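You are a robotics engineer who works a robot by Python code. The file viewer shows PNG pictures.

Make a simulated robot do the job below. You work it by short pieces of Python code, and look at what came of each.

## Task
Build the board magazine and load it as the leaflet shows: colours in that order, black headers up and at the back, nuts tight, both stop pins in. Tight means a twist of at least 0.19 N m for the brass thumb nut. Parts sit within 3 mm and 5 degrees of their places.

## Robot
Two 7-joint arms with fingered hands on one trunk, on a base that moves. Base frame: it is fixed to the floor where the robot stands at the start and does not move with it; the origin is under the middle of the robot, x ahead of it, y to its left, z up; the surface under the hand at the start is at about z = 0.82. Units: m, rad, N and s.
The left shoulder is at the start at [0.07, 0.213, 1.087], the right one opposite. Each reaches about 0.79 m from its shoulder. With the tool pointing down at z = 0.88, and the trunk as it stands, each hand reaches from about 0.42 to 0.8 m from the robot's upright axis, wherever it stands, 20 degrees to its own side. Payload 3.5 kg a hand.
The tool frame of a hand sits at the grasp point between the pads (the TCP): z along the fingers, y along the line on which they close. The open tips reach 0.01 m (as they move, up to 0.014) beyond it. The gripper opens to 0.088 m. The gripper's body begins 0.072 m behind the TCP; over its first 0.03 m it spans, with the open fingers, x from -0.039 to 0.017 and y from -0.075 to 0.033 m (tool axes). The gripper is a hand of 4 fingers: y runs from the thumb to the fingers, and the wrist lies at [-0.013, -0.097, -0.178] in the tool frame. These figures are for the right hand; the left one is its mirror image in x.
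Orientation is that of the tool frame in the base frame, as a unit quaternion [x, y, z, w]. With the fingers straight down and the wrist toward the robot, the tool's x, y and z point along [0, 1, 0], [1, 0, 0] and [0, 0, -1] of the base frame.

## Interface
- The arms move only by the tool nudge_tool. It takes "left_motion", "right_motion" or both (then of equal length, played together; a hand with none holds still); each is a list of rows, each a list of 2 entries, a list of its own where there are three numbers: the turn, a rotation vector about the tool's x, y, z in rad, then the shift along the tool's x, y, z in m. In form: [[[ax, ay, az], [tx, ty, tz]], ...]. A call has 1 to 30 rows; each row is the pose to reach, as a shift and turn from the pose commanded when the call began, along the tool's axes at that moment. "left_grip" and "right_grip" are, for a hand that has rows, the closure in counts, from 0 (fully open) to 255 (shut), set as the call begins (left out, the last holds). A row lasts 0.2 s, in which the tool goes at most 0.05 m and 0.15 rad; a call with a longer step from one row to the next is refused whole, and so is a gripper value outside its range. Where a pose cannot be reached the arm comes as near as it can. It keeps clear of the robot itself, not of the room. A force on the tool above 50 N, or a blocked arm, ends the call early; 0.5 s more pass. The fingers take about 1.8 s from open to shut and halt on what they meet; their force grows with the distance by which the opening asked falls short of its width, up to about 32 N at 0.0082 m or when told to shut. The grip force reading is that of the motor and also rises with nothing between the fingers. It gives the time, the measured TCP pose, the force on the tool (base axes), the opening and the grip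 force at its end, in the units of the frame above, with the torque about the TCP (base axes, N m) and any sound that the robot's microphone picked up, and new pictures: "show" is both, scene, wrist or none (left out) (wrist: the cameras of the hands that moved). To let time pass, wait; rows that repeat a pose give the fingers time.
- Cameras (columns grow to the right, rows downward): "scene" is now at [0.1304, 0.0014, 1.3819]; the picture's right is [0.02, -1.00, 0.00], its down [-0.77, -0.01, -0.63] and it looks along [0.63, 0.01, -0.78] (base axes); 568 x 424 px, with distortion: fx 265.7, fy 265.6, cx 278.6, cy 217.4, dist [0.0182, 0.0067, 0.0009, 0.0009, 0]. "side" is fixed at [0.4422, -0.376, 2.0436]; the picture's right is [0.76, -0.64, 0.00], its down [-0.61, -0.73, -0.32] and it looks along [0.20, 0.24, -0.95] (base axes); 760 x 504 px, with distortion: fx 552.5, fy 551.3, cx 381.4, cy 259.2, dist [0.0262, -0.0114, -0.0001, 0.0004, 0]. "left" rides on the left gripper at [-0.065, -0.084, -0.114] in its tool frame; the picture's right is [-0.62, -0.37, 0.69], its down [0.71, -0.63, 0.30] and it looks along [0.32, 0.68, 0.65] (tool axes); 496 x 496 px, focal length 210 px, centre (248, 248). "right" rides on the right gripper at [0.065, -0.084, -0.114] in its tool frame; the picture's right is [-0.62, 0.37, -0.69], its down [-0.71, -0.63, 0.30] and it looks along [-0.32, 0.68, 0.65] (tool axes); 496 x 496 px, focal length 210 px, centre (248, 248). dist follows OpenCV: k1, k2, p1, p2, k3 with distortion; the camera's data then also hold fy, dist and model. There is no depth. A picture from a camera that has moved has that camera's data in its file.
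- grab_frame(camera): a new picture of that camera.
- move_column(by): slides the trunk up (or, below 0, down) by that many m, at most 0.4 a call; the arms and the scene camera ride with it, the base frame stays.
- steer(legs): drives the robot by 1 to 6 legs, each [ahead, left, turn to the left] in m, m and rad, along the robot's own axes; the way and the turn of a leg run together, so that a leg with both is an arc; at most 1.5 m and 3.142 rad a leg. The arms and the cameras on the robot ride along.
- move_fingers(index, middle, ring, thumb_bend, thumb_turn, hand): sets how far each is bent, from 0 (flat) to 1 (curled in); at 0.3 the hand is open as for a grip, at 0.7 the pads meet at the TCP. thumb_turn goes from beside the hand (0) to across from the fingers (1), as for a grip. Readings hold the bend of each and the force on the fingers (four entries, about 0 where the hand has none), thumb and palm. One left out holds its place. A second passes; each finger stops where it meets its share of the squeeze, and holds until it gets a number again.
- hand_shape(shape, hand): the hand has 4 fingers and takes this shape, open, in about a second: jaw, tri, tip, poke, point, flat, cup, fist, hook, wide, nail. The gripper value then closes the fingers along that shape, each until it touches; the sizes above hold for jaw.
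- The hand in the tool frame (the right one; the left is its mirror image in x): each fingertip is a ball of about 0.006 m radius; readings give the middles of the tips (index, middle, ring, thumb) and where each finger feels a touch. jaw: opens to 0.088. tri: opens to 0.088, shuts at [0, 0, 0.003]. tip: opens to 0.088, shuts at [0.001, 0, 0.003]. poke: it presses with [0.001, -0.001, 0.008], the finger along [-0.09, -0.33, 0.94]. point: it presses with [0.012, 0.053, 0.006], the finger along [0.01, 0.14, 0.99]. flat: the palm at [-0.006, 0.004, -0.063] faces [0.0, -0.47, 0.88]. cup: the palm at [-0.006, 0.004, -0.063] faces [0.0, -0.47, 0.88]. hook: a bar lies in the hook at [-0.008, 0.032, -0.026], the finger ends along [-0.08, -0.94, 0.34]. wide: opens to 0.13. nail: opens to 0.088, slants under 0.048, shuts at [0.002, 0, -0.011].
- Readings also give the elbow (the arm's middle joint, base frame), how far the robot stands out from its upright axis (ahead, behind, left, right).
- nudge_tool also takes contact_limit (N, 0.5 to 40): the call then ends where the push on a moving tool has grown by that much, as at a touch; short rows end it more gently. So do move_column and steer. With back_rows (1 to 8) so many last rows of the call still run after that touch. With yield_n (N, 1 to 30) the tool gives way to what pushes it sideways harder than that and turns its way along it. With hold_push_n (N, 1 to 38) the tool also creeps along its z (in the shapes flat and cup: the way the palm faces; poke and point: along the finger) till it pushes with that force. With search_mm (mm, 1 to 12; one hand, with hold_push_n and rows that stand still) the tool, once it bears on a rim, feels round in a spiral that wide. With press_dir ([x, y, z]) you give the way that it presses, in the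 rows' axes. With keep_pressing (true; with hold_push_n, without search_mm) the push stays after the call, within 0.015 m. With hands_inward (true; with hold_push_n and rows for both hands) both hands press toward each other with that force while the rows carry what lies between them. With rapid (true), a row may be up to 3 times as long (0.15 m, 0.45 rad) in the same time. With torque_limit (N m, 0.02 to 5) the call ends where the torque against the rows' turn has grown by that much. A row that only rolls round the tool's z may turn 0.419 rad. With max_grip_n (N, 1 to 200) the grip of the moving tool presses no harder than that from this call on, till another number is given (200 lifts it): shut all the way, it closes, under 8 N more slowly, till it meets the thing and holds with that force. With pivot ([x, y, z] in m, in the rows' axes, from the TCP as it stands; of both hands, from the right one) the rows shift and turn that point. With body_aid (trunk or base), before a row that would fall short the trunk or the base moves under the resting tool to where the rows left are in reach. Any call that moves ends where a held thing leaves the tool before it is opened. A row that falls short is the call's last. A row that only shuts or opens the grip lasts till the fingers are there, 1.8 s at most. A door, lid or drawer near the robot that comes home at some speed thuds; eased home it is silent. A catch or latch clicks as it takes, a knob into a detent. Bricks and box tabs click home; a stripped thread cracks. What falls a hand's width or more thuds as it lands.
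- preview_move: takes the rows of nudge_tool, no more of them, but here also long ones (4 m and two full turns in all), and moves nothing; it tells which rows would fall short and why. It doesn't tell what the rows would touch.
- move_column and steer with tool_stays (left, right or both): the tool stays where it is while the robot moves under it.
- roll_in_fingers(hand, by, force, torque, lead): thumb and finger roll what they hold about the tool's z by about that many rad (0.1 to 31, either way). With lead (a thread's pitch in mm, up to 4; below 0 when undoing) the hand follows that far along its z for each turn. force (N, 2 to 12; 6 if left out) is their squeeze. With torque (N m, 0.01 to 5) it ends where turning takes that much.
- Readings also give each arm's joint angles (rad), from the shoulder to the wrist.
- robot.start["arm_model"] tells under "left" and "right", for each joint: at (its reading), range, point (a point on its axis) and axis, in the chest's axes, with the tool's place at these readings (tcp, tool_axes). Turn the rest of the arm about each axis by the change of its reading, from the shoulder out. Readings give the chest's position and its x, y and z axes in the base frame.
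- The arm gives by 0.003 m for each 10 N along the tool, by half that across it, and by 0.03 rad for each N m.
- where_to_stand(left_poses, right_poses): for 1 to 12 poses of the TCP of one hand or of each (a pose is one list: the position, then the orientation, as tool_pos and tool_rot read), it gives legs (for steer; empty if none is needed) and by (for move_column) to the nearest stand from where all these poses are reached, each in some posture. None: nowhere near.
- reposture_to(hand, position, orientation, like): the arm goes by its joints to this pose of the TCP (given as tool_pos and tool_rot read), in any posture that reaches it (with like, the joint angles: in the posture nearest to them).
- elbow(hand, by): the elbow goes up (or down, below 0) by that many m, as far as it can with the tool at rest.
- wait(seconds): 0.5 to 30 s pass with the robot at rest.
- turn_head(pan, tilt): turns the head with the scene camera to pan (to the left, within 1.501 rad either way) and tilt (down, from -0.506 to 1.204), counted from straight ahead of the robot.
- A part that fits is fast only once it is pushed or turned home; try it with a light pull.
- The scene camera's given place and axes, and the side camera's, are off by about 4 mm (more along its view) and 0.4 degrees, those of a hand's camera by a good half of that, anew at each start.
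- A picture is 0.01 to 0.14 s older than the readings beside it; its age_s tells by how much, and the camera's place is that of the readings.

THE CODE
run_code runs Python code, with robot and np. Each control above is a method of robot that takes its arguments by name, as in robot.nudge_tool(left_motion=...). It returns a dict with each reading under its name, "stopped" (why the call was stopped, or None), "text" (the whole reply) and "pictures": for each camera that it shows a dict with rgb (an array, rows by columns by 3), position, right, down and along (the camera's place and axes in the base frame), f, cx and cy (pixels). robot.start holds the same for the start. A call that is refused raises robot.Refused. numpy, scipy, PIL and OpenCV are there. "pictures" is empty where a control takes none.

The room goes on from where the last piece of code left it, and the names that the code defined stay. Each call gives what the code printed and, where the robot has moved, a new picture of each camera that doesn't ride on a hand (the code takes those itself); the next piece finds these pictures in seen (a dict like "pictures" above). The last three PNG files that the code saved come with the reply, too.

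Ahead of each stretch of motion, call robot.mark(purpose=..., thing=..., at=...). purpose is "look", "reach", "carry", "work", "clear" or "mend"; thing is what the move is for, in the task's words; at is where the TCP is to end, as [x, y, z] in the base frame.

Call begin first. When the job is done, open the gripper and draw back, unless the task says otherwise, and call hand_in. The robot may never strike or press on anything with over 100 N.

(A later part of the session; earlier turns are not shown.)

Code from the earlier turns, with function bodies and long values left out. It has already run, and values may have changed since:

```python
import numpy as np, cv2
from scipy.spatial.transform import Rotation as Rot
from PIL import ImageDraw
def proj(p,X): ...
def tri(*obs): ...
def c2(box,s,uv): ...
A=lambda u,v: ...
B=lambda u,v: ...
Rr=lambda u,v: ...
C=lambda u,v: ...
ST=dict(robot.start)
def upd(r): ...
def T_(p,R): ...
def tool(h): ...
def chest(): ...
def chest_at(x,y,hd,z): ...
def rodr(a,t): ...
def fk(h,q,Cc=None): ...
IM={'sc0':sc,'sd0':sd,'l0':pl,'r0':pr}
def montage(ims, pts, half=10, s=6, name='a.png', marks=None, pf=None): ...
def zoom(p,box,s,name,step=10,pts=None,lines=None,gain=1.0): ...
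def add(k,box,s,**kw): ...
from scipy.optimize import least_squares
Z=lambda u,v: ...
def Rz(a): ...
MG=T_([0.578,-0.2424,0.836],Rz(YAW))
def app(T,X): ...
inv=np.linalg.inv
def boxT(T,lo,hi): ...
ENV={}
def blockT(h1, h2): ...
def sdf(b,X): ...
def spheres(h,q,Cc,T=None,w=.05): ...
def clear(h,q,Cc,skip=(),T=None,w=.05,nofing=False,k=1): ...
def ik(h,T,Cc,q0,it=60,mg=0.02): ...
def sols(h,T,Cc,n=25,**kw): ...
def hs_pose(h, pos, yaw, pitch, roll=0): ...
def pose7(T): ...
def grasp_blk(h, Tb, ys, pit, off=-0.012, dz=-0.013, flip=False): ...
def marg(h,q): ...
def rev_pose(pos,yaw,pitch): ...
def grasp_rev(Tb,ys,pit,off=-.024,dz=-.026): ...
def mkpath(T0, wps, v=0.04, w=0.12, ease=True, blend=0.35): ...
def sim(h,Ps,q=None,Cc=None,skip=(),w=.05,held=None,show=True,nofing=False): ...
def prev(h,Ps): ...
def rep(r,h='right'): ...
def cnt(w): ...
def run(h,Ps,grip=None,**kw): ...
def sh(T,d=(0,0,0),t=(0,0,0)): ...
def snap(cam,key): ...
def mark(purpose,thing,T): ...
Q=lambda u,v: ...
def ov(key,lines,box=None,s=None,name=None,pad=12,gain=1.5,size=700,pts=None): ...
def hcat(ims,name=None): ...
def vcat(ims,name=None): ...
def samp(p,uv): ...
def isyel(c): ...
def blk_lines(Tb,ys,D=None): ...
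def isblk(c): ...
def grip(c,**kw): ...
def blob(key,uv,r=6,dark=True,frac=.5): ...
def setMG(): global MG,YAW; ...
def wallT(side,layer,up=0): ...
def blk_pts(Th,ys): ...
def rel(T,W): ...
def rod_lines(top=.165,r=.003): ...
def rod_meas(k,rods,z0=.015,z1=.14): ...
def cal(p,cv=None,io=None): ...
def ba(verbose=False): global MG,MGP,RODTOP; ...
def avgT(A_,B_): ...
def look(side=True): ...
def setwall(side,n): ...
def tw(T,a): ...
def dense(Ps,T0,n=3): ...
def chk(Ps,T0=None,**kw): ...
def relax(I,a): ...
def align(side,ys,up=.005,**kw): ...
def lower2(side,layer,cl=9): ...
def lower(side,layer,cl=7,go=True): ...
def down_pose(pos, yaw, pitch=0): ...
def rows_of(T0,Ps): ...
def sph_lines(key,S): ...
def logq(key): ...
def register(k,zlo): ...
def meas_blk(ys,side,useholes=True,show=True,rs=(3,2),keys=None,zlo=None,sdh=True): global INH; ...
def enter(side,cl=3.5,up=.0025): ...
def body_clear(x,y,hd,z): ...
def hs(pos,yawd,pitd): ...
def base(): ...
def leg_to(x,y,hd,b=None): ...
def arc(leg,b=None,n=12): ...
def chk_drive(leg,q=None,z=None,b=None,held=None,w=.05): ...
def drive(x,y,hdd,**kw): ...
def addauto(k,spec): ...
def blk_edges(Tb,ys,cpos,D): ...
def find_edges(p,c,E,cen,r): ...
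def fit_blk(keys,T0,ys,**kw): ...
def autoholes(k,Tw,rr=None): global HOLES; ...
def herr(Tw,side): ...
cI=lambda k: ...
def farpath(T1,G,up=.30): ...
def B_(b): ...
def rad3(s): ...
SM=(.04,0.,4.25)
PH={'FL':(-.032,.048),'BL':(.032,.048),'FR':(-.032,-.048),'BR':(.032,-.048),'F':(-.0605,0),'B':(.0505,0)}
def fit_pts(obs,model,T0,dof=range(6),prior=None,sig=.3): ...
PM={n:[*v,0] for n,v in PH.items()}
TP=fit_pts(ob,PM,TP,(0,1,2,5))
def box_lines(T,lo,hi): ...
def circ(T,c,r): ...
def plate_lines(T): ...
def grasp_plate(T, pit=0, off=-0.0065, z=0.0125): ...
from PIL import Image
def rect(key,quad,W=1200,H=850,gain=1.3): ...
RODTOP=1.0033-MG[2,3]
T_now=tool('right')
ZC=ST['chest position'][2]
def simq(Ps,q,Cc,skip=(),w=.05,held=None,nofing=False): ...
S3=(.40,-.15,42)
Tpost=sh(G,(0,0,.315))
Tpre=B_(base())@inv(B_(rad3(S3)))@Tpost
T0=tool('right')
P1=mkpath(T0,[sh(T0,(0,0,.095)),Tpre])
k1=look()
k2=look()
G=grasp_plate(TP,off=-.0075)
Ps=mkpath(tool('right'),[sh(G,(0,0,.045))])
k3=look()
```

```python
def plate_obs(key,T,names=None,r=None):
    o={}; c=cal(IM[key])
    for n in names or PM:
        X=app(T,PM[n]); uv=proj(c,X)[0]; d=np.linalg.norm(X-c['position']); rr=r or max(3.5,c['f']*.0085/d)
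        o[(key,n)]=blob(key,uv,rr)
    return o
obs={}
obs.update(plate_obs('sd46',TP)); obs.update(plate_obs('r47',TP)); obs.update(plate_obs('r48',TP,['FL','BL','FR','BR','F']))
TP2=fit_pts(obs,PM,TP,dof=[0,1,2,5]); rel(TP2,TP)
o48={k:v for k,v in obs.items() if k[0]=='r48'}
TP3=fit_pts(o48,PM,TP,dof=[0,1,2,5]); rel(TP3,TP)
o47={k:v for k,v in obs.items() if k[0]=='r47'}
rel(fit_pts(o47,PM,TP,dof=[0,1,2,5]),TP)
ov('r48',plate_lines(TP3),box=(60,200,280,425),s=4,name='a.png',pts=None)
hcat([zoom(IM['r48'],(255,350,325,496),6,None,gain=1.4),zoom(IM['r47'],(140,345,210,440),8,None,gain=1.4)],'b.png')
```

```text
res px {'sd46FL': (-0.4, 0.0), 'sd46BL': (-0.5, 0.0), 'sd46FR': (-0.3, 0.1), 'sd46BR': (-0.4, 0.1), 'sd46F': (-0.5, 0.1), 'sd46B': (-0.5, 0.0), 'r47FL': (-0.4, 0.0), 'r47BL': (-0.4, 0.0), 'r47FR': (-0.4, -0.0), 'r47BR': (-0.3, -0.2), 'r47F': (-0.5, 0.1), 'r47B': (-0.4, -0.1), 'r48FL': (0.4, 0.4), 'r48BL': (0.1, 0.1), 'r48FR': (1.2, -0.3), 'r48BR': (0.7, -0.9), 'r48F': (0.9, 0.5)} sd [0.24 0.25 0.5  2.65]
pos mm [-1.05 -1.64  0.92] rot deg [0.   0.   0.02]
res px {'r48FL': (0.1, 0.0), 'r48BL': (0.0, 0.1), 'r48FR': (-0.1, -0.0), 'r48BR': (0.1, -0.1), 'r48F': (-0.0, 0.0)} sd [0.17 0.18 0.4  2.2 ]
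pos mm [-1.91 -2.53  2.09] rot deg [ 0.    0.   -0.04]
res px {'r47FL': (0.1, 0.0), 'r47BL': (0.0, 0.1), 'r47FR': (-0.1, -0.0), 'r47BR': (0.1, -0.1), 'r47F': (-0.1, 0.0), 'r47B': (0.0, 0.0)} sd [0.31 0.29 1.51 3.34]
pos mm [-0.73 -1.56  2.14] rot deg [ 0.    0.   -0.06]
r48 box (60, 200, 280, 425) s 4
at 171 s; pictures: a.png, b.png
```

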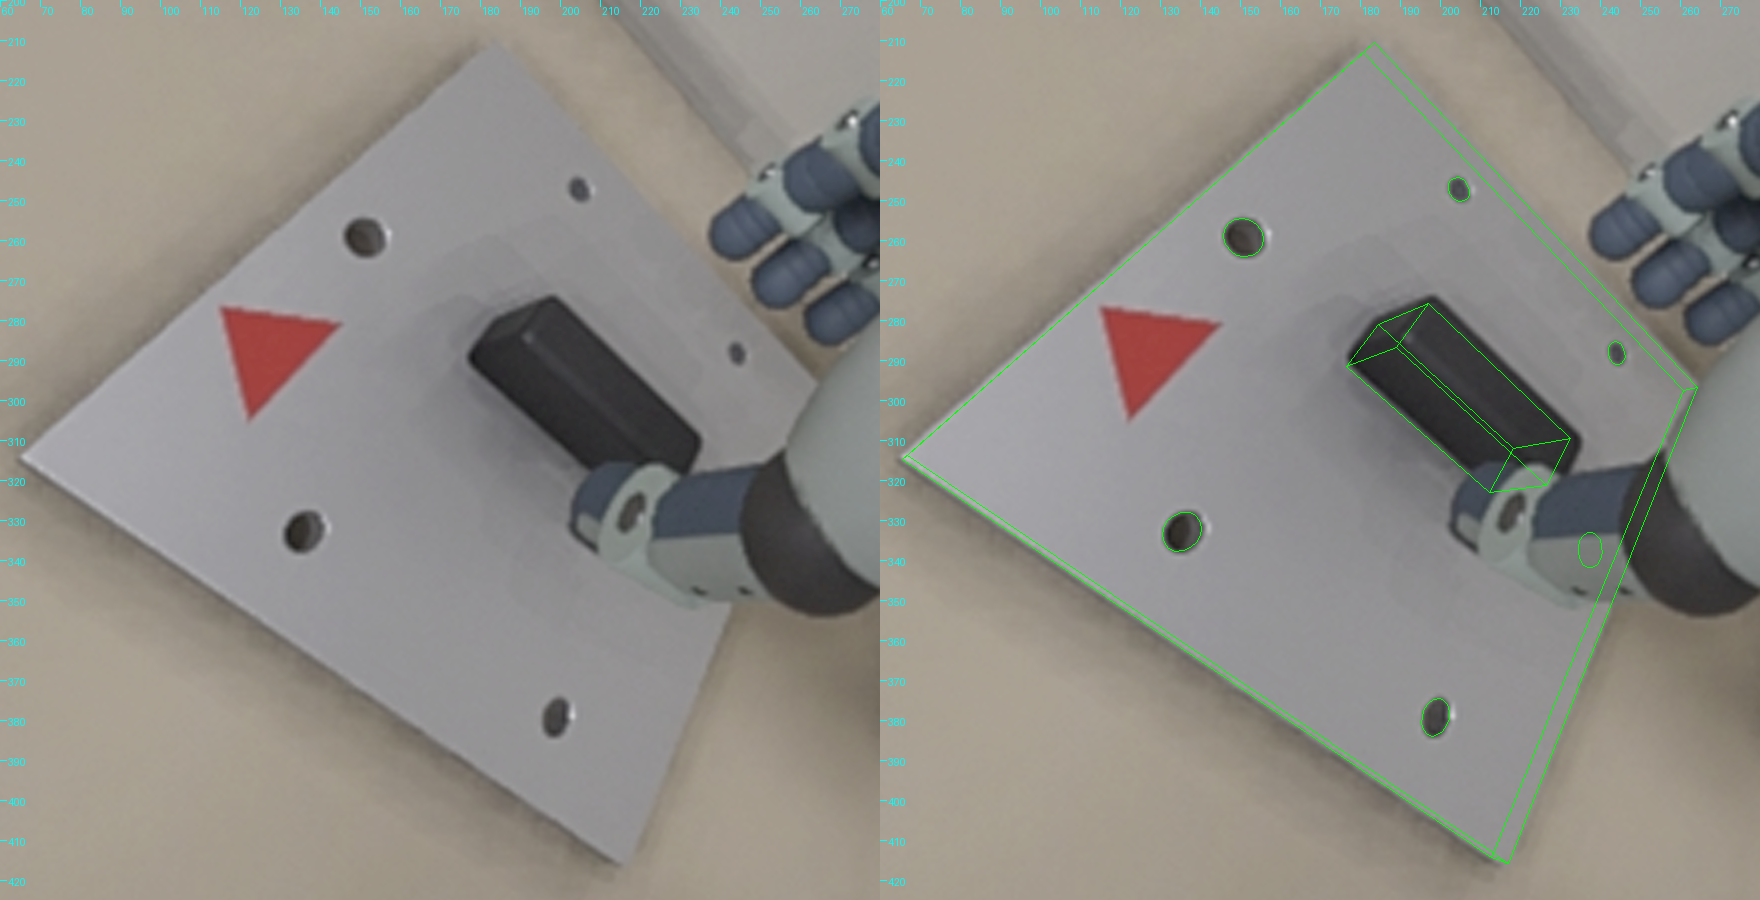

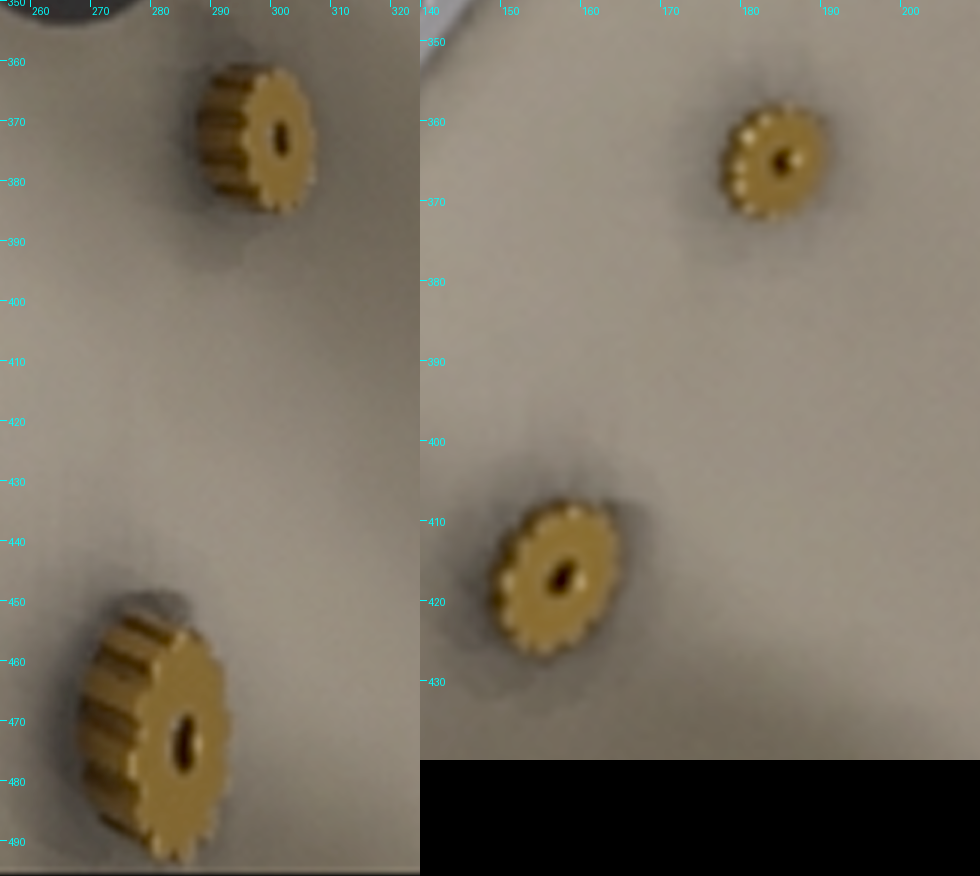

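```python
TP=TP3; PL=([-0.072,-0.061,-0.008],[0.063,0.061,0]); HD=([-0.027,-0.006,0],[0.019,0.006,0.022])
G=grasp_plate(TP,off=-.0075,z=.0135)
mark('reach','top plate',G)
run('right',mkpath(tool('right'),[G],v=.018),contact_limit=6)
r=grip(255)
print(ST['right_fingertips'],ST.get('right_touch'))
k4=look()
Image.fromarray(IM[k4[0]]['rgb']).save('b.png')
ov(k4[0],plate_lines(TP),pad=20,name='a.png')
```

```text
t 173.5 stopped: None | pos [1.0337, -0.192, 0.842] F [0.5, 0.5, 0.2] M [0.0, -0.01, -0.01] w 0.045 ff 0.1
  q [1.868, 0.696, -0.066, 1.749, 0.099, 0.599, -0.033] elbow [0.891, -0.2441, 1.3138] chest [0.4062, -0.1466, 1.2732] fingers [0.0, 0.0, 0.1, 0.1, 0.0, 0.0]
  extra {"right joints allow a turn about the tool's z of": [1.92, -4.363]}
  err mm [0.1534 2.4688 0.0817] deg [ 0.3239  0.0123 -0.0421]
t 175.7 stopped: None | pos [1.0336, -0.1922, 0.8418] F [0.2, 0.6, 1.0] M [0.03, -0.02, 0.1] w 0.0082 ff 32.0
  q [1.868, 0.696, -0.068, 1.749, 0.096, 0.599, -0.037] elbow [0.891, -0.2441, 1.3138] chest [0.4062, -0.1467, 1.2732] fingers [17.8, 8.7, 3.5, 0.0, 30.1, 0.0]
  extra {'left_mean force': [-0.05, -0.04, -0.08], 'right_mean force': [0.81, 0.16, 0.15], 'right_touch': [[0.005, 0.0081, 0.003], [-0.0097, 0.008, 0.0033], [-0.0232, 0.0068, 0.0004], [0.0008, -0.0059, 0.0017]], "right joints allow a turn about the tool's z of": [1.92, -4.363]}
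[[0.0047, 0.0112, 0.0035], [-0.0099, 0.0111, 0.0031], [-0.0226, 0.0107, 0.0001], [0.0016, -0.0093, 0.0013]] [[0.005, 0.0081, 0.003], [-0.0097, 0.008, 0.0033], [-0.0232, 0.0068, 0.0004], [0.0008, -0.0059, 0.0017]]
r49 box (59, 171, 314, 450) s 2
at 176 s; pictures: scene, side, b.png, a.png
```

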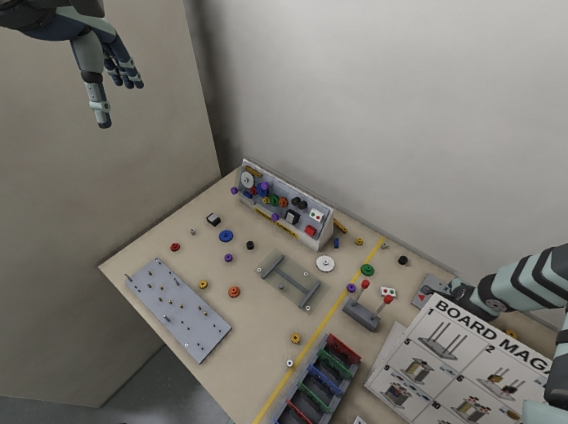

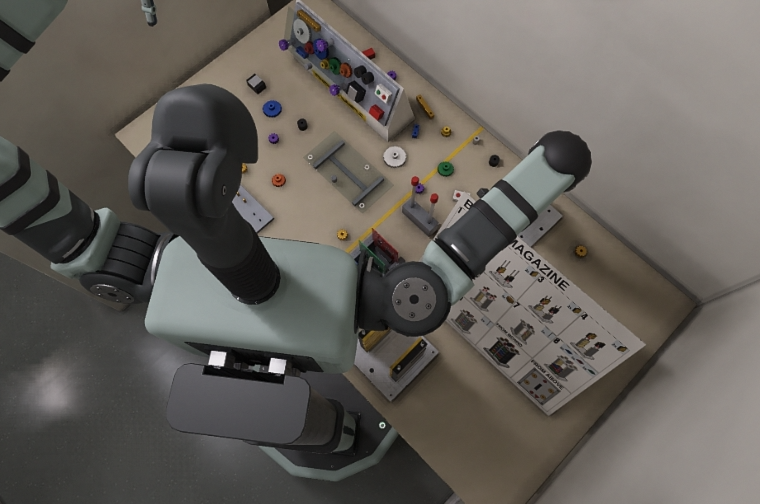

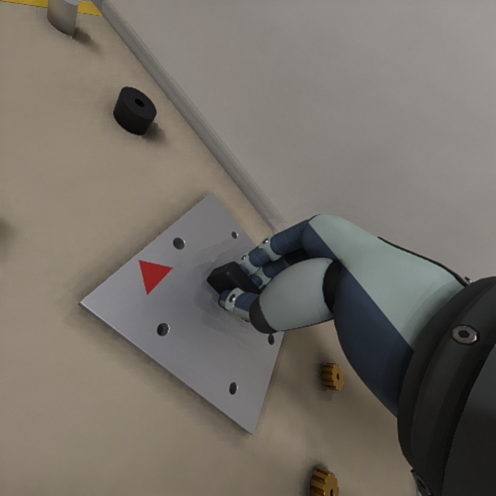

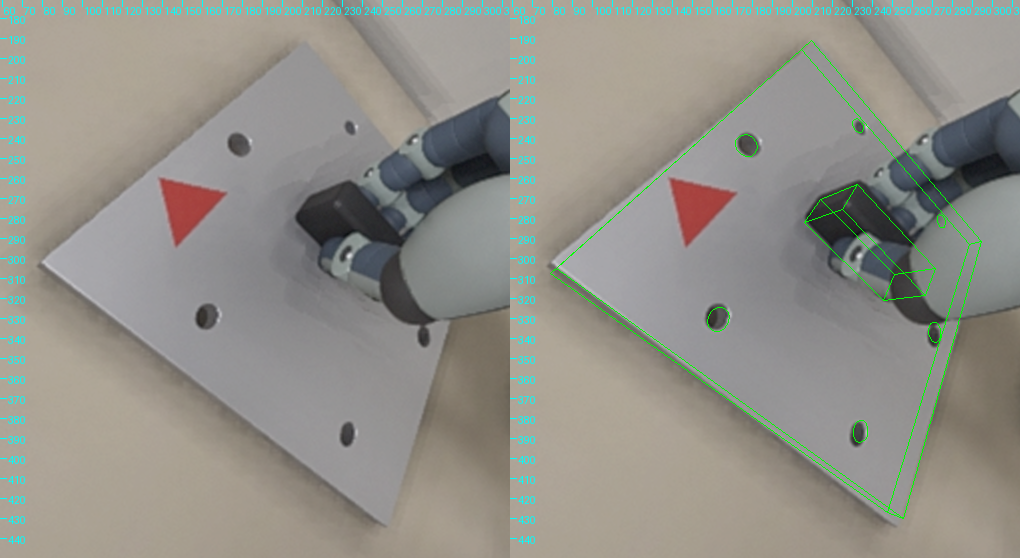

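```python
INH=inv(tool('right'))@TP
def plate_pts(): return app(INH,[[x,y,-.008] for x in(-.072,0,.063) for y in(-.061,0,.061)])
T0=tool('right'); Tup=sh(T0,(0,0,.315))
Ps=[sh(T0,(0,0,z)) for z in(.004,.012)]+mkpath(sh(T0,(0,0,.012)),[Tup],v=.035)
chk(Ps,w=.012,held=plate_pts(),skip=('plate','handle'))
mark('carry','top plate',Tup)
run('right',Ps)
k5=look()
Image.fromarray(IM[k5[0]]['rgb']).save('b.png')
ov(k5[0],plate_lines(tool('right')@INH),pad=30,name='a.png')
```

```text
39 rows; ik err 0.0002; margin 0.01; q [ 2.96  0.4  -0.4   2.08  0.33 -0.05 -0.05] elbow [ 0.74  -0.3    1.531] 
   [(0.002, 'table*', 'held', 0), (0.014, 'table', 'finger', 0), (0.03, 'leaflet', 'fore', 0), (0.051, 'wallB*', 'held', 0), (0.071, 'leafstand*', 'held', 0), (0.075, 'wallB', 'finger', 0)]
t 178.8 stopped: None | pos [1.0324, -0.1918, 1.1579] F [0.0, 0.0, -4.2] M [0.04, -0.01, 0.01] w 0.0076 ff 32.1
  q [2.932, 0.318, -0.464, 2.094, 0.227, -0.052, -0.01] elbow [0.7288, -0.2791, 1.5391] chest [0.4058, -0.1463, 1.2732] fingers [18.8, 8.2, 2.9, 0.0, 29.7, 0.1]
  extra {'right_touch': [[0.0047, 0.0086, 0.0031], [-0.0085, 0.0073, 0.0027], [-0.0223, 0.0066, -0.0006], [0.0008, -0.0063, 0.003]], "right joints allow a turn about the tool's z of": [4.014, -4.014]}
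  err mm [-1.2  0.4  1.1] deg [-0.1621 -0.0062 -0.1618]
r50 box (48, 160, 326, 462) s 2
at 179 s; pictures: scene, side, b.png, a.png
```

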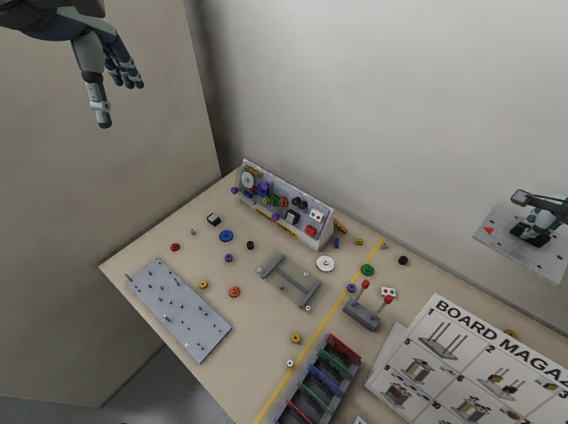

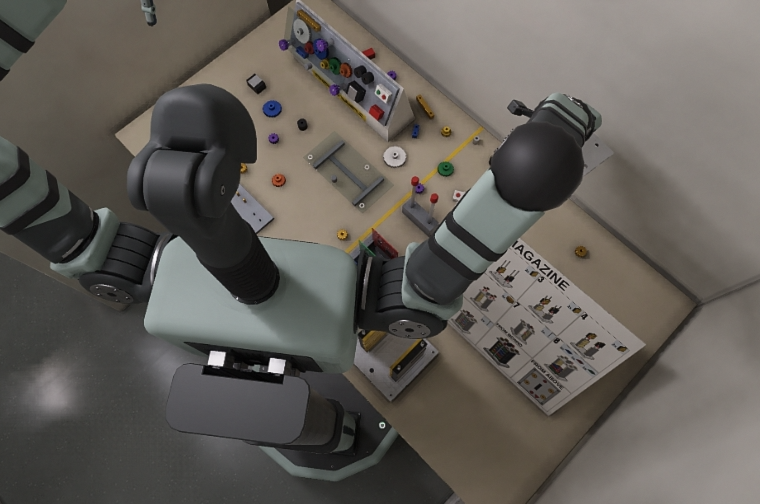

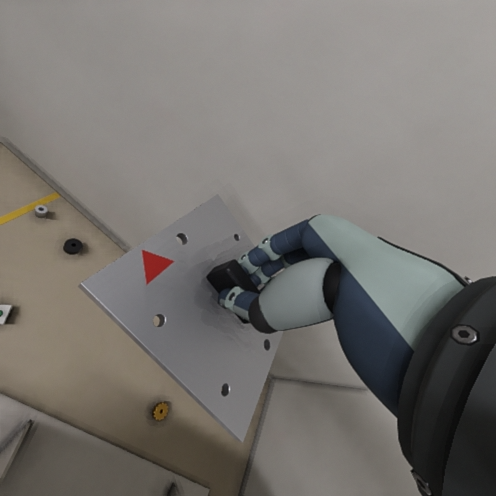

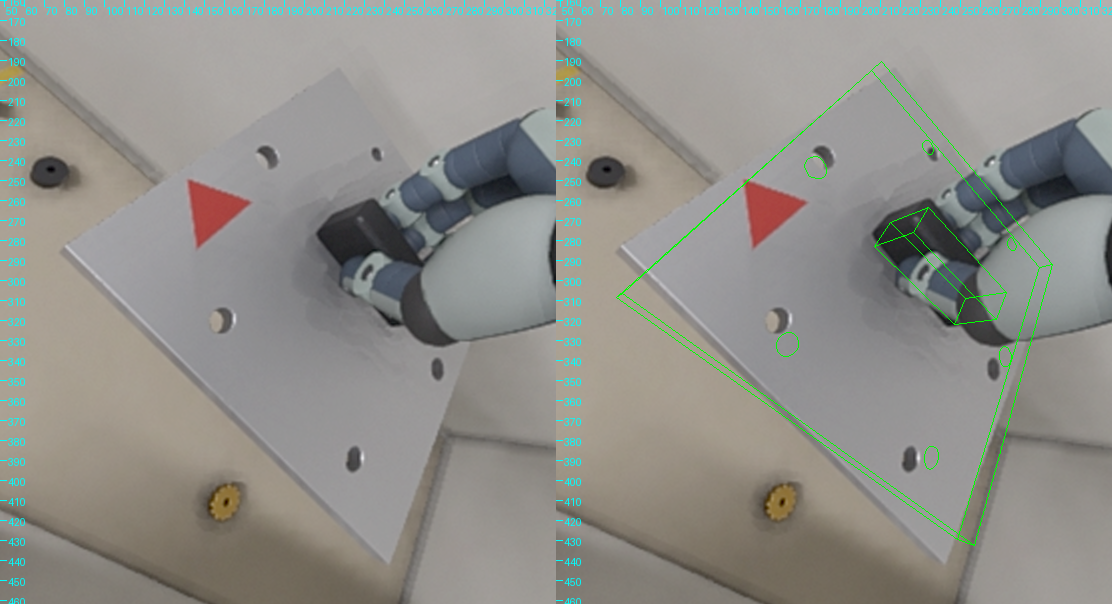

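```python
uv={'F':(181,238),'FR':(159,320),'BR':(226,389.5),'B':(267.5,344),'FL':(237,237)}
hcat([zoom(IM['r50'],(u-12,v-12,u+12,v+12),14,None,step=5,gain=1.3) for u,v in uv.values()],'a.png')
Tw=fit_pts({('r50',n):np.array(v,float) for n,v in uv.items()},PM,tool('right')@INH)
rel(Tw,tool('right')@INH); INH=inv(tool('right'))@Tw
del ENV['plate'],ENV['handle']
q_now=np.array(ST['right_joint angles'])
def plateT(z): return MG@T_([0,0,z+.008],np.eye(3))   # z = height of the plate's underside in MG
Hp=plateT(RODTOP+.012)@inv(INH)
N1=np.array([.669,.039,.83])
for s in [SM,(.08,0,4),(.10,0,10),(.08,.02,15),(.1,-.03,20),(.12,0,15),(.12,-.05,25),(.08,-.05,20)]:
    Cc=chest_at(*rad3(s),ZC); Tb=B_(rad3(s))@inv(B_(base()))@tool('right')
    P=mkpath(Tb,[sh(Hp,(0,0,.04)),Hp]); q,e,m,w=simq(P,q_now,Cc,w=.012)
    print(s,'plate',len(P),round(e,4),round(m,2),q.round(2),body_clear(*rad3(s),ZC)[0])
    for yw in(0,20,40):
        D=down_pose(N1,np.radians(yw)); P=mkpath(Hp,[sh(Hp,(0,0,.05)),sh(D,(0,0,.17)),D]); q2,e,m,w=simq(P,q,Cc,w=.04,skip=('table',))
        print('    N1 yaw',yw,len(P),round(e,4),round(m,2),q2.round(2),w[0])
```

```text
res px {'r50F': (0.4, 0.1), 'r50FR': (-0.0, -0.0), 'r50BR': (-0.1, 0.0), 'r50B': (0.1, 0.0), 'r50FL': (-0.6, -0.3)} sd [0.23 0.17 0.34 8.43 5.61 2.63]
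pos mm [-1.25 -0.44 -1.85] rot deg [-1.54  0.24 -6.48]
(0.04, 0.0, 4.25) plate 22 0.0 0.02 [ 2.09  0.54  0.    1.26 -0.65 -1.05 -1.59] (0.164, 'head', 'upper')
    N1 yaw 0 21 0.0001 0.05 [ 1.38 -0.35  0.29  0.62  0.49 -0.06  0.04] (0.021, 'rack', 'finger', 20)
    N1 yaw 20 18 0.0001 0.18 [ 1.44 -0.22  0.33  0.75  0.22 -0.02 -0.3 ] (0.01, 'brd4', 'hand', 17)
    N1 yaw 40 15 0.0001 0.26 [ 1.4  -0.14  0.34  0.67 -0.01 -0.18 -0.64] (-0.001, 'brd4', 'hand', 14)
(0.08, 0, 4) plate 22 0.0 0.0 [ 2.23  0.51 -0.12  1.5  -0.62 -0.94 -1.69] (0.164, 'head', 'upper')
    N1 yaw 0 21 0.0 0.05 [ 1.52 -0.35  0.31  0.97  0.51  0.11  0.18] (0.021, 'rack', 'finger', 20)
    N1 yaw 20 18 0.0 0.18 [ 1.56 -0.22  0.33  1.06  0.23  0.16 -0.21] (0.01, 'brd4', 'hand', 17)
    N1 yaw 40 15 0.0001 0.28 [ 1.53 -0.12  0.33  1.01 -0.02  0.03 -0.61] (-0.001, 'brd4', 'hand', 14)
(0.1, 0, 10) plate 21 0.0002 0.0 [ 2.38  0.57 -0.35  1.69 -0.63 -0.87 -1.78] (0.164, 'head', 'upper')
    N1 yaw 0 21 0.0 0.11 [ 1.63 -0.29  0.25  1.24  0.49  0.23  0.37] (0.021, 'rack', 'finger', 20)
    N1 yaw 20 18 0.0 0.25 [ 1.65 -0.15  0.26  1.31  0.2   0.31 -0.09] (0.01, 'brd4', 'hand', 17)
    N1 yaw 40 15 0.0001 0.37 [ 1.63 -0.03  0.25  1.28 -0.07  0.21 -0.54] (-0.001, 'brd4', 'hand', 14)
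(0.08, 0.02, 15) plate 21 0.0001 0.0 [ 2.41  0.68 -0.47  1.61 -0.67 -0.93 -1.79] (0.164, 'head', 'upper')
    N1 yaw 0 21 0.0 0.26 [ 1.65 -0.14  0.22  1.32  0.44  0.28  0.35] (0.021, 'rack', 'finger', 20)
    N1 yaw 20 18 0.0001 0.4 [ 1.67 -0.    0.22  1.37  0.14  0.34 -0.13] (0.01, 'brd4', 'hand', 17)
    N1 yaw 40 15 0.0001 0.43 [ 1.64  0.12  0.21  1.32 -0.13  0.22 -0.59] (-0.001, 'brd4', 'hand', 14)
(0.1, -0.03, 20) plate 20 0.0001 0.0 [ 2.53  0.62 -0.6   1.85 -0.65 -0.78 -1.84] (0.164, 'head', 'upper')
    N1 yaw 0 21 0.0001 0.16 [ 1.67 -0.24  0.16  1.37  0.48  0.26  0.55] (0.021, 'rack', 'finger', 20)
    N1 yaw 20 18 0.0001 0.31 [ 1.69 -0.09  0.17  1.44  0.21  0.39  0.07] (0.01, 'brd4', 'hand', 17)
    N1 yaw 40 15 0.0001 0.32 [ 1.68  0.06  0.17  1.41 -0.09  0.32 -0.44] (-0.001, 'brd4', 'hand', 14)
(0.12, 0, 15) plate 21 0.0001 0.0 [ 2.49  0.59 -0.56  1.84 -0.66 -0.81 -1.87] (0.164, 'head', 'upper')
    N1 yaw 0 21 0.0001 0.11 [ 1.69 -0.29  0.17  1.44  0.46  0.31  0.54] (0.021, 'rack', 'finger', 20)
    N1 yaw 20 18 0.0001 0.27 [ 1.71 -0.13  0.18  1.5   0.18  0.43  0.03] (0.01, 'brd4', 'hand', 17)
    N1 yaw 40 15 0.0001 0.35 [ 1.69  0.02  0.17  1.47 -0.12  0.35 -0.5 ] (-0.001, 'brd4', 'hand', 14)
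(0.12, -0.05, 25) plate 19 0.0002 0.0 [ 2.62  0.6  -0.77  2.01 -0.67 -0.7  -1.91] (0.164, 'head', 'upper')
    N1 yaw 0 21 0.0001 0.1 [ 1.7  -0.3   0.07  1.49  0.46  0.27  0.75] (0.021, 'rack', 'finger', 20)
    N1 yaw 20 18 0.0001 0.22 [ 1.73 -0.13  0.09  1.56  0.22  0.46  0.24] (0.01, 'brd4', 'hand', 17)
    N1 yaw 40 15 0.0001 0.23 [ 1.72  0.04  0.1   1.54 -0.1   0.44 -0.34] (-0.001, 'brd4', 'hand', 14)
(0.08, -0.05, 20) plate 20 0.0001 0.0 [ 2.49  0.62 -0.49  1.8  -0.62 -0.78 -1.78] (0.164, 'head', 'upper')
    N1 yaw 0 21 0.0 0.18 [ 1.62 -0.22  0.2   1.21  0.51  0.17  0.46] (0.021, 'rack', 'finger', 20)
    N1 yaw 20 18 0.0001 0.31 [ 1.65 -0.09  0.21  1.29  0.24  0.3   0.03] (0.01, 'brd4', 'hand', 17)
    N1 yaw 40 15 0.0001 0.36 [ 1.64  0.04  0.21  1.27 -0.05  0.23 -0.44] (-0.001, 'brd4', 'hand', 14)
at 179 s; pictures: a.png
```

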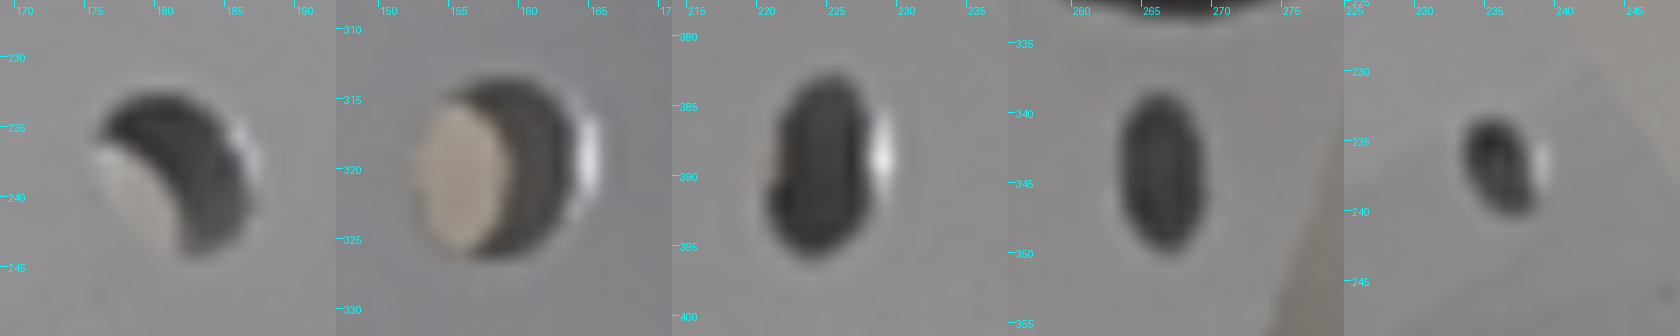

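```python
SM2=(.08,0,12)
Tb=chk_drive(leg_to(*rad3(SM2)),held=plate_pts(),w=.012)
Hp=plateT(RODTOP+.015)@inv(INH)
mark('carry','top plate',Hp)
drive(*SM2)
Ps=mkpath(tool('right'),[sh(Hp,(0,0,.04)),Hp])
chk(Ps,w=.012,held=plate_pts())
k6=look()
ov(k6[0],plate_lines(tool('right')@INH),pad=30,name='a.png')
```

```text
drive [-0.225  0.279 -0.54 ] [(0.035, 'column'), (0.048, 'wallB', 'held'), (0.048, 'leaflet', 'held'), (0.064, 'leaflet', 'finger'), (0.079, 'wallB', 'finger')] end tcp [ 0.5946 -0.3581  1.1599]
t 181.7 stopped: None | pos [0.5968, -0.3653, 1.158] F [-0.1, -0.5, -2.9] M [0.03, 0.0, 0.04] w 0.0076 ff 32.1
  q [2.932, 0.318, -0.464, 2.096, 0.229, -0.051, -0.012] elbow [0.2948, -0.2882, 1.5392] chest [0.0811, -0.0048, 1.2725] fingers [17.9, 8.6, 4.3, 0.0, 30.6, 0.0]
  extra {'right_touch': [[0.005, 0.0088, 0.0028], [-0.0092, 0.0077, 0.003], [-0.0233, 0.0069, -0.0007], [-0.0012, -0.0064, 0.0013]]}
  base [0.077, -0.0033, 0.204] 11.688339020668794
63 rows; ik err 0.0002; margin 0.00; q [ 2.38  0.6  -0.33  1.63 -0.62 -0.9  -1.75] elbow [ 0.407 -0.333  1.425] 
   [(0.033, 'rodBL*', 'held', 62), (0.033, 'rodBR*', 'held', 62), (0.034, 'rodFL*', 'held', 62), (0.034, 'rodFR*', 'held', 62), (0.039, 'stackL*', 'held', 62), (0.039, 'stackR*', 'held', 62)]
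r51 box (50, 165, 323, 469) s 2
at 182 s; pictures: scene, side, a.png
```

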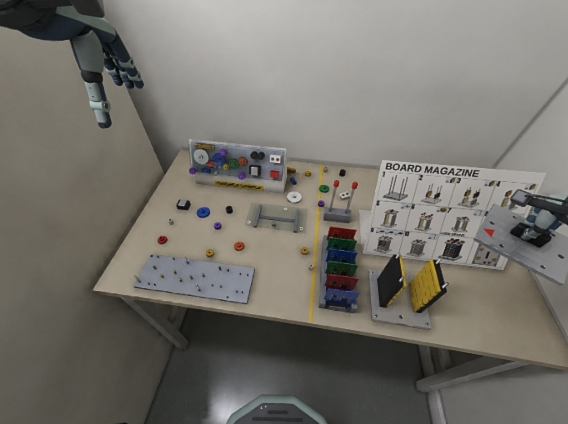

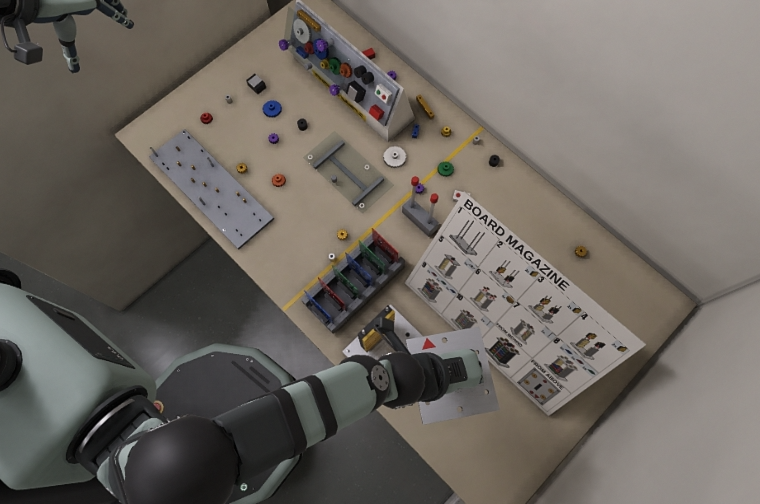

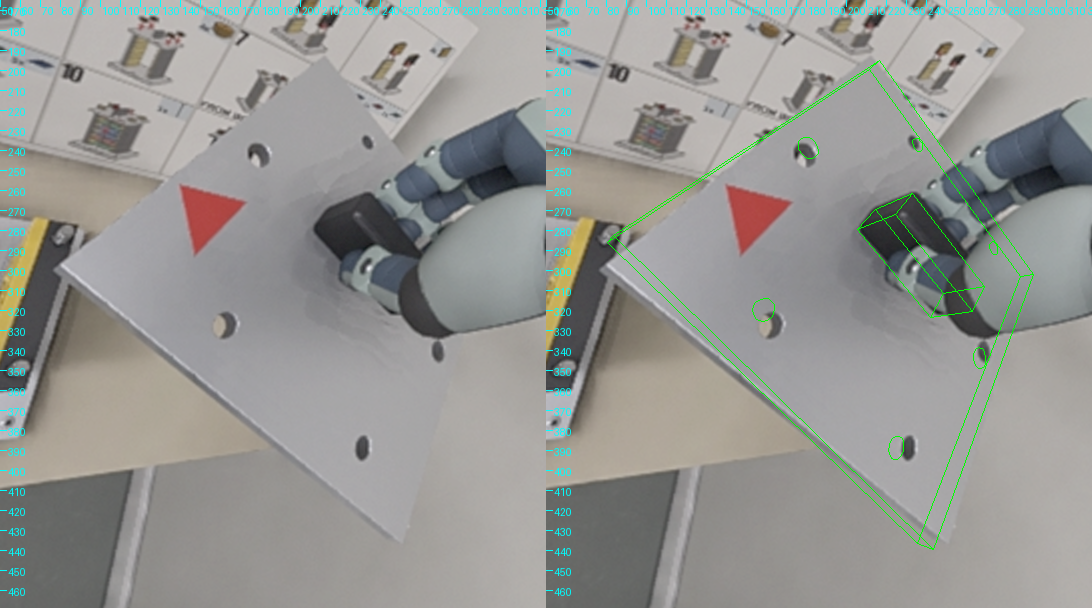

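```python
def rectT(key,T,x0,x1,y0,y1,res=.0002,gain=1.3):
    p=IM[key]; c=cal(p); xs=np.arange(x0,x1,res); ys=np.arange(y1,y0,-res); X,Y=np.meshgrid(xs,ys)
    uv=proj(c,app(T,np.stack([X.ravel(),Y.ravel(),0*X.ravel()],1))).reshape(*X.shape,2).astype(np.float32)
    o=cv2.remap(p['rgb'],uv[...,0],uv[...,1],cv2.INTER_CUBIC); t=Image.fromarray((255*(o/255.)**(1/gain)).astype(np.uint8)); d=ImageDraw.Draw(t)
    for x in np.arange(np.ceil(x0*100),x1*100): d.line([((x/100-x0)/res,0),((x/100-x0)/res,8)],fill=(0,255,255)); d.text(((x/100-x0)/res+2,6),str(int(x*10)),fill=(0,255,255))
    for y in np.arange(np.ceil(y0*100),y1*100): d.line([(0,(y1-y/100)/res),(8,(y1-y/100)/res)],fill=(0,255,255)); d.text((10,(y1-y/100)/res-4),str(int(y*10)),fill=(0,255,255))
    return t
hcat([rectT('r48',TP3,-.08,.07,-.07,.07),rectT('r47',fit_pts(o47,PM,TP3,dof=[0,1,2,5]),-.08,.07,-.07,.07)],'a.png')
```

```text
res px {'r47FL': (0.1, 0.0), 'r47BL': (0.0, 0.1), 'r47FR': (-0.1, -0.0), 'r47BR': (0.1, -0.1), 'r47F': (-0.1, 0.0), 'r47B': (0.0, 0.0)} sd [0.31 0.29 1.51 3.34]
at 182 s; pictures: a.png
```

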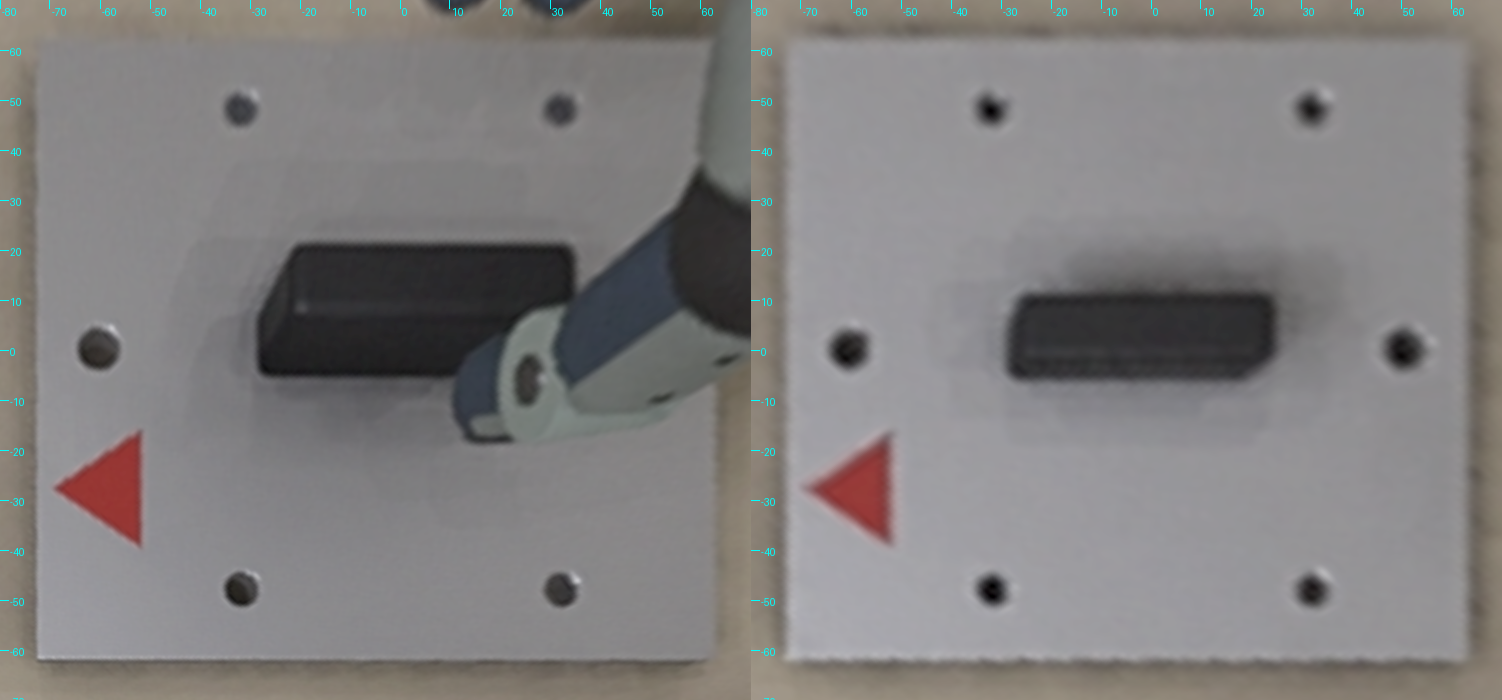

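```python
PL=([-0.0728,-0.0622,-0.008],[0.0625,0.0622,0])
TRI=np.array([[-.0695,-.0275,0],[-.0517,-.0157,0],[-.0517,-.0395,0]])
def seg_pts(a,b,n,m=.12):
    a,b=np.array(a,float),np.array(b,float); t=np.linspace(m,1-m,n)[:,None]; return a*(1-t)+b*t,np.tile((b-a)/np.linalg.norm(b-a),(n,1))
def cir_pts(c,r,n=16):
    a=np.arange(n)*2*np.pi/n; return np.stack([c[0]+r*np.cos(a),c[1]+r*np.sin(a),0*a+(c[2] if len(c)>2 else 0)],1),np.stack([-np.sin(a),np.cos(a),0*a],1)
PC={}
for n,v in PH.items(): PC[n]=cir_pts(v,.00335 if len(n)>1 else .00415)
for i in range(3): PC['t%d'%i]=seg_pts(TRI[i],TRI[(i+1)%3],8)
(a,b,_),(d,e,_2)=PL
PC['eF']=seg_pts([a,b,0],[a,e,0],20,.03);PC['eL']=seg_pts([a,e,0],[d,e,0],20,.03);PC['eB']=seg_pts([d,b,0],[d,e,0],20,.03);PC['eR']=seg_pts([a,b,0],[d,b,0],20,.03)
HANDPOLY=np.array([[214,296],[236,256],[265,232],[310,208],[496,250],[496,496],[395,496],[395,415],[335,335],[270,338],[245,325]],np.float32)
def efit(keys,T0,curves,rs=(4,2,1.2),dof=range(6),prior=[.004]*3+[.1]*3,excl=None,thr=6,verbose=True,poly=None):
    dof=list(dof); T=T0; poly=HANDPOLY if poly is None else poly
    def mk(x):
        v=np.zeros(6); v[dof]=x; return T0@T_(v[:3],Rot.from_rotvec(v[3:]).as_matrix())
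    x=np.zeros(len(dof))
    for r in rs:
        O=[]
        for k in keys:
            c=cal(IM[k]); nm=[n for n in curves if not(excl and n in excl.get(k,()))]
            X=np.vstack([curves[n][0] for n in nm]); D=np.vstack([curves[n][1] for n in nm]); lab=np.concatenate([[n]*len(curves[n][0]) for n in nm])
            u=proj(c,app(T,X)); t=proj(c,app(T,X+D*1e-4))-u; t/=np.linalg.norm(t,axis=1)[:,None]+1e-12; N=np.stack([-t[:,1],t[:,0]],1)
            s=np.arange(-r-.5,r+.51,.25); I=sum(samp(IM[k],u[:,None]+s[None,:,None]*N[:,None]+o*t[:,None]) for o in(-.5,0,.5))/3
            g=np.linalg.norm(I[:,4:]-I[:,:-4],axis=-1); s2=s[2:-2]; j=(g*np.exp(-.5*(s2/(r*1.3))**2)).argmax(1); ii=np.arange(len(j))
            ok=(j>0)&(j<len(s2)-1)&(g[ii,j]>thr); h,w=IM[k]['rgb'].shape[:2]; ok&=(u[:,0]>3)&(u[:,0]<w-3)&(u[:,1]>3)&(u[:,1]<h-3)
            if k[0]=='r': ok&=np.array([cv2.pointPolygonTest(poly,(float(a),float(b)),True)<-1 for a,b in u])
            jj=np.clip(j,1,len(s2)-2); a_,b_,c_=g[ii,jj-1],g[ii,jj],g[ii,jj+1]; off=s2[jj]+.25*np.clip(.5*(a_-c_)/np.minimum(a_-2*b_+c_,-1e-6),-1,1)
            O.append((c,X[ok],(u+off[:,None]*N)[ok],N[ok],lab[ok],k))
        def f(x):
            T=mk(x); return np.concatenate([np.sum((proj(c,app(T,X))-U)*N,1)/.35 for c,X,U,N,_,_2 in O]+[x/np.array(prior)[dof]])
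        s=least_squares(f,x,loss='cauchy',x_scale=.001); x=s.x; T=mk(x)
    if verbose:
        for c,X,U,N,lab,k in O:
            e=np.sum((proj(c,app(T,X))-U)*N,1); print(k,{n:(int((lab==n).sum()),round(float(np.median(e[lab==n])),2),round(float(np.median(np.abs(e[lab==n]))),2)) for n in dict.fromkeys(lab.tolist())})
        print('sd',(np.sqrt(np.diag(np.linalg.inv(s.jac.T@s.jac)))*1000).round(2))
    return T
def plate_lines(T): return box_lines(T,*PL)[1:2]+[circ(T,v,.00335 if len(n)>1 else .00415) for n,v in PH.items()]+[app(T,np.vstack([TRI,TRI[:1]]))]
rel(efit(['r48'],TP3,PC,excl={'r48':['B','eB']}),TP3)
Tw=fit_pts({('r51',n):np.array(v,float) for n,v in {'F':(179.5,242),'FR':(162.5,327),'BR':(231.5,389),'B':(269,340.5),'FL':(233.5,236)}.items()},PM,tool('right')@INH)
Tw=efit(['r51'],Tw,PC); rel(Tw,tool('right')@INH)
k7=look(); Tw2=efit([k7[0]],Tw,PC); rel(Tw2,Tw)
ov(k7[0],plate_lines(Tw2),pad=10,name='a.png',size=900)
```

```text
r48 {'FL': (16, 0.13, 0.13), 'FR': (16, -0.04, 0.21), 'BR': (16, 0.15, 0.23), 'F': (16, -0.17, 0.23), 't0': (8, -0.19, 0.22), 't1': (8, -0.22, 0.22), 't2': (8, 0.41, 0.41), 'eF': (20, 0.02, 0.05), 'eL': (9, 0.05, 0.2), 'eR': (20, 0.11, 0.11)}
sd [0.06 0.07 0.19 3.56 5.46 1.2 ]
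pos mm [ 0.07  0.29 -0.12] rot deg [-0.01 -0.3  -0.07]
res px {'r51F': (-0.1, -0.1), 'r51FR': (0.0, 0.1), 'r51BR': (0.0, -0.2), 'r51B': (-0.0, 0.2), 'r51FL': (0.1, 0.0)} sd [0.17 0.2  0.3  5.41 4.67 2.53]
r51 {'FL': (16, 0.09, 0.14), 'FR': (15, 0.0, 0.29), 'BR': (16, 0.07, 0.2), 'F': (15, -0.06, 0.13), 'B': (11, 0.02, 0.07), 't0': (8, -0.22, 0.26), 't1': (8, -0.29, 0.29), 't2': (8, 0.31, 0.31), 'eF': (16, 0.02, 0.25), 'eL': (9, 0.05, 0.13), 'eB': (5, -0.1, 0.1), 'eR': (20, 0.11, 0.11)}
sd [0.06 0.06 0.1  1.99 2.28 1.05]
pos mm [0.65 0.39 0.43] rot deg [-0.25  0.49  4.08]
r52 {'FL': (16, 0.1, 0.13), 'FR': (15, -0.03, 0.29), 'BR': (16, 0.04, 0.18), 'F': (15, -0.08, 0.16), 'B': (11, 0.01, 0.09), 't0': (8, -0.21, 0.24), 't1': (8, -0.31, 0.31), 't2': (8, 0.3, 0.3), 'eF': (17, -0.06, 0.34), 'eL': (9, 0.06, 0.11), 'eB': (4, -0.28, 0.28), 'eR': (20, 0.09, 0.09)}
sd [0.06 0.06 0.11 2.04 2.48 1.07]
pos mm [ 0.   -0.01  0.02] rot deg [-0.01 -0.04 -0.01]
r52 box (69, 182, 302, 446) s 3
at 182 s; pictures: a.png
```

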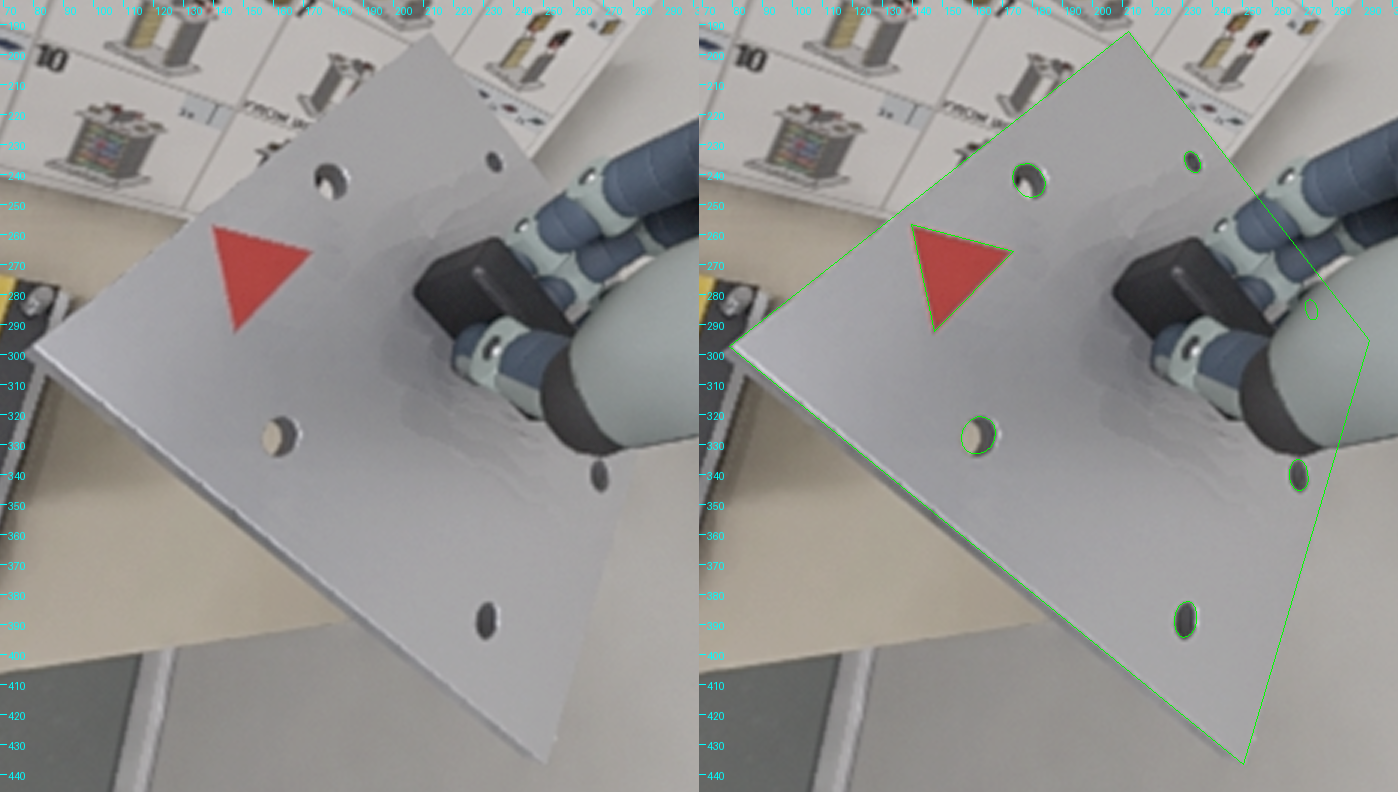

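```python
INH=inv(tool('right'))@Tw2
Hp=plateT(RODTOP+.012)@inv(INH)
Ps=mkpath(tool('right'),[sh(Hp,(0,0,.04)),Hp],v=.035,w=.11)
mark('carry','top plate',plateT(.144)@inv(INH))
run('right',Ps+[Hp])
k8=look()
Tw=efit([k8[0]],tool('right')@INH,PC,rs=(7,4,2,1.2)); rel(Tw,tool('right')@INH); rel(Tw,plateT(RODTOP))
L=plate_lines(Tw)+rod_lines(RODTOP,.0027)
vcat([ov(k8[0],L,box=(50,170,320,460),s=3),ov(k8[1],L,box=(335,290,455,410),s=6)],'a.png')
ov(k8[2],L,name='b.png',size=800)
```

```text
t 186.7 stopped: None | pos [0.5681, -0.2467, 1.035] F [-0.3, 0.1, -3.9] M [-0.05, 0.01, 0.01] w 0.0071 ff 31.7
  q [2.279, 0.457, -0.543, 1.63, -1.009, -0.73, -1.552] elbow [0.4256, -0.2948, 1.4264] chest [0.0817, -0.0044, 1.2727] fingers [18.2, 7.3, 4.3, 0.0, 29.8, 0.0]
  extra {'right_touch': [[0.0046, 0.0077, 0.0026], [-0.0097, 0.0082, 0.0027], [-0.0224, 0.0072, -0.0011], [-0.0005, -0.0064, 0.0018]], "right joints allow a turn about the tool's z of": [5.585, -2.094]}
  err mm [-0.5093 -1.231  -2.9573] deg [-0.0002  0.3332 -0.1949]
r53 {'FL': (16, 0.3, 0.3), 'FR': (16, -0.11, 0.15), 'BR': (16, 0.02, 0.18), 'F': (16, -0.17, 0.19), 'B': (11, 0.15, 0.18), 't0': (8, -0.14, 0.14), 't1': (8, -0.38, 0.38), 't2': (8, 0.69, 0.69), 'eF': (20, -0.04, 0.06), 'eL': (9, 0.11, 0.15), 'eB': (11, -0.16, 0.19), 'eR': (20, 0.25, 0.25)}
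sd [0.05 0.07 0.1  2.1  2.01 1.  ]
pos mm [0.69 2.74 2.01] rot deg [ 0.04 -0.08 -0.01]
pos mm [ 0.03  1.52 11.  ] rot deg [ 0.07  0.25 -0.21]
r53 box (50, 170, 320, 460) s 3
sd53 box (335, 290, 455, 410) s 6
sc53 box (367, 225, 475, 321) s 7
at 187 s; pictures: scene, side, a.png, b.png
```

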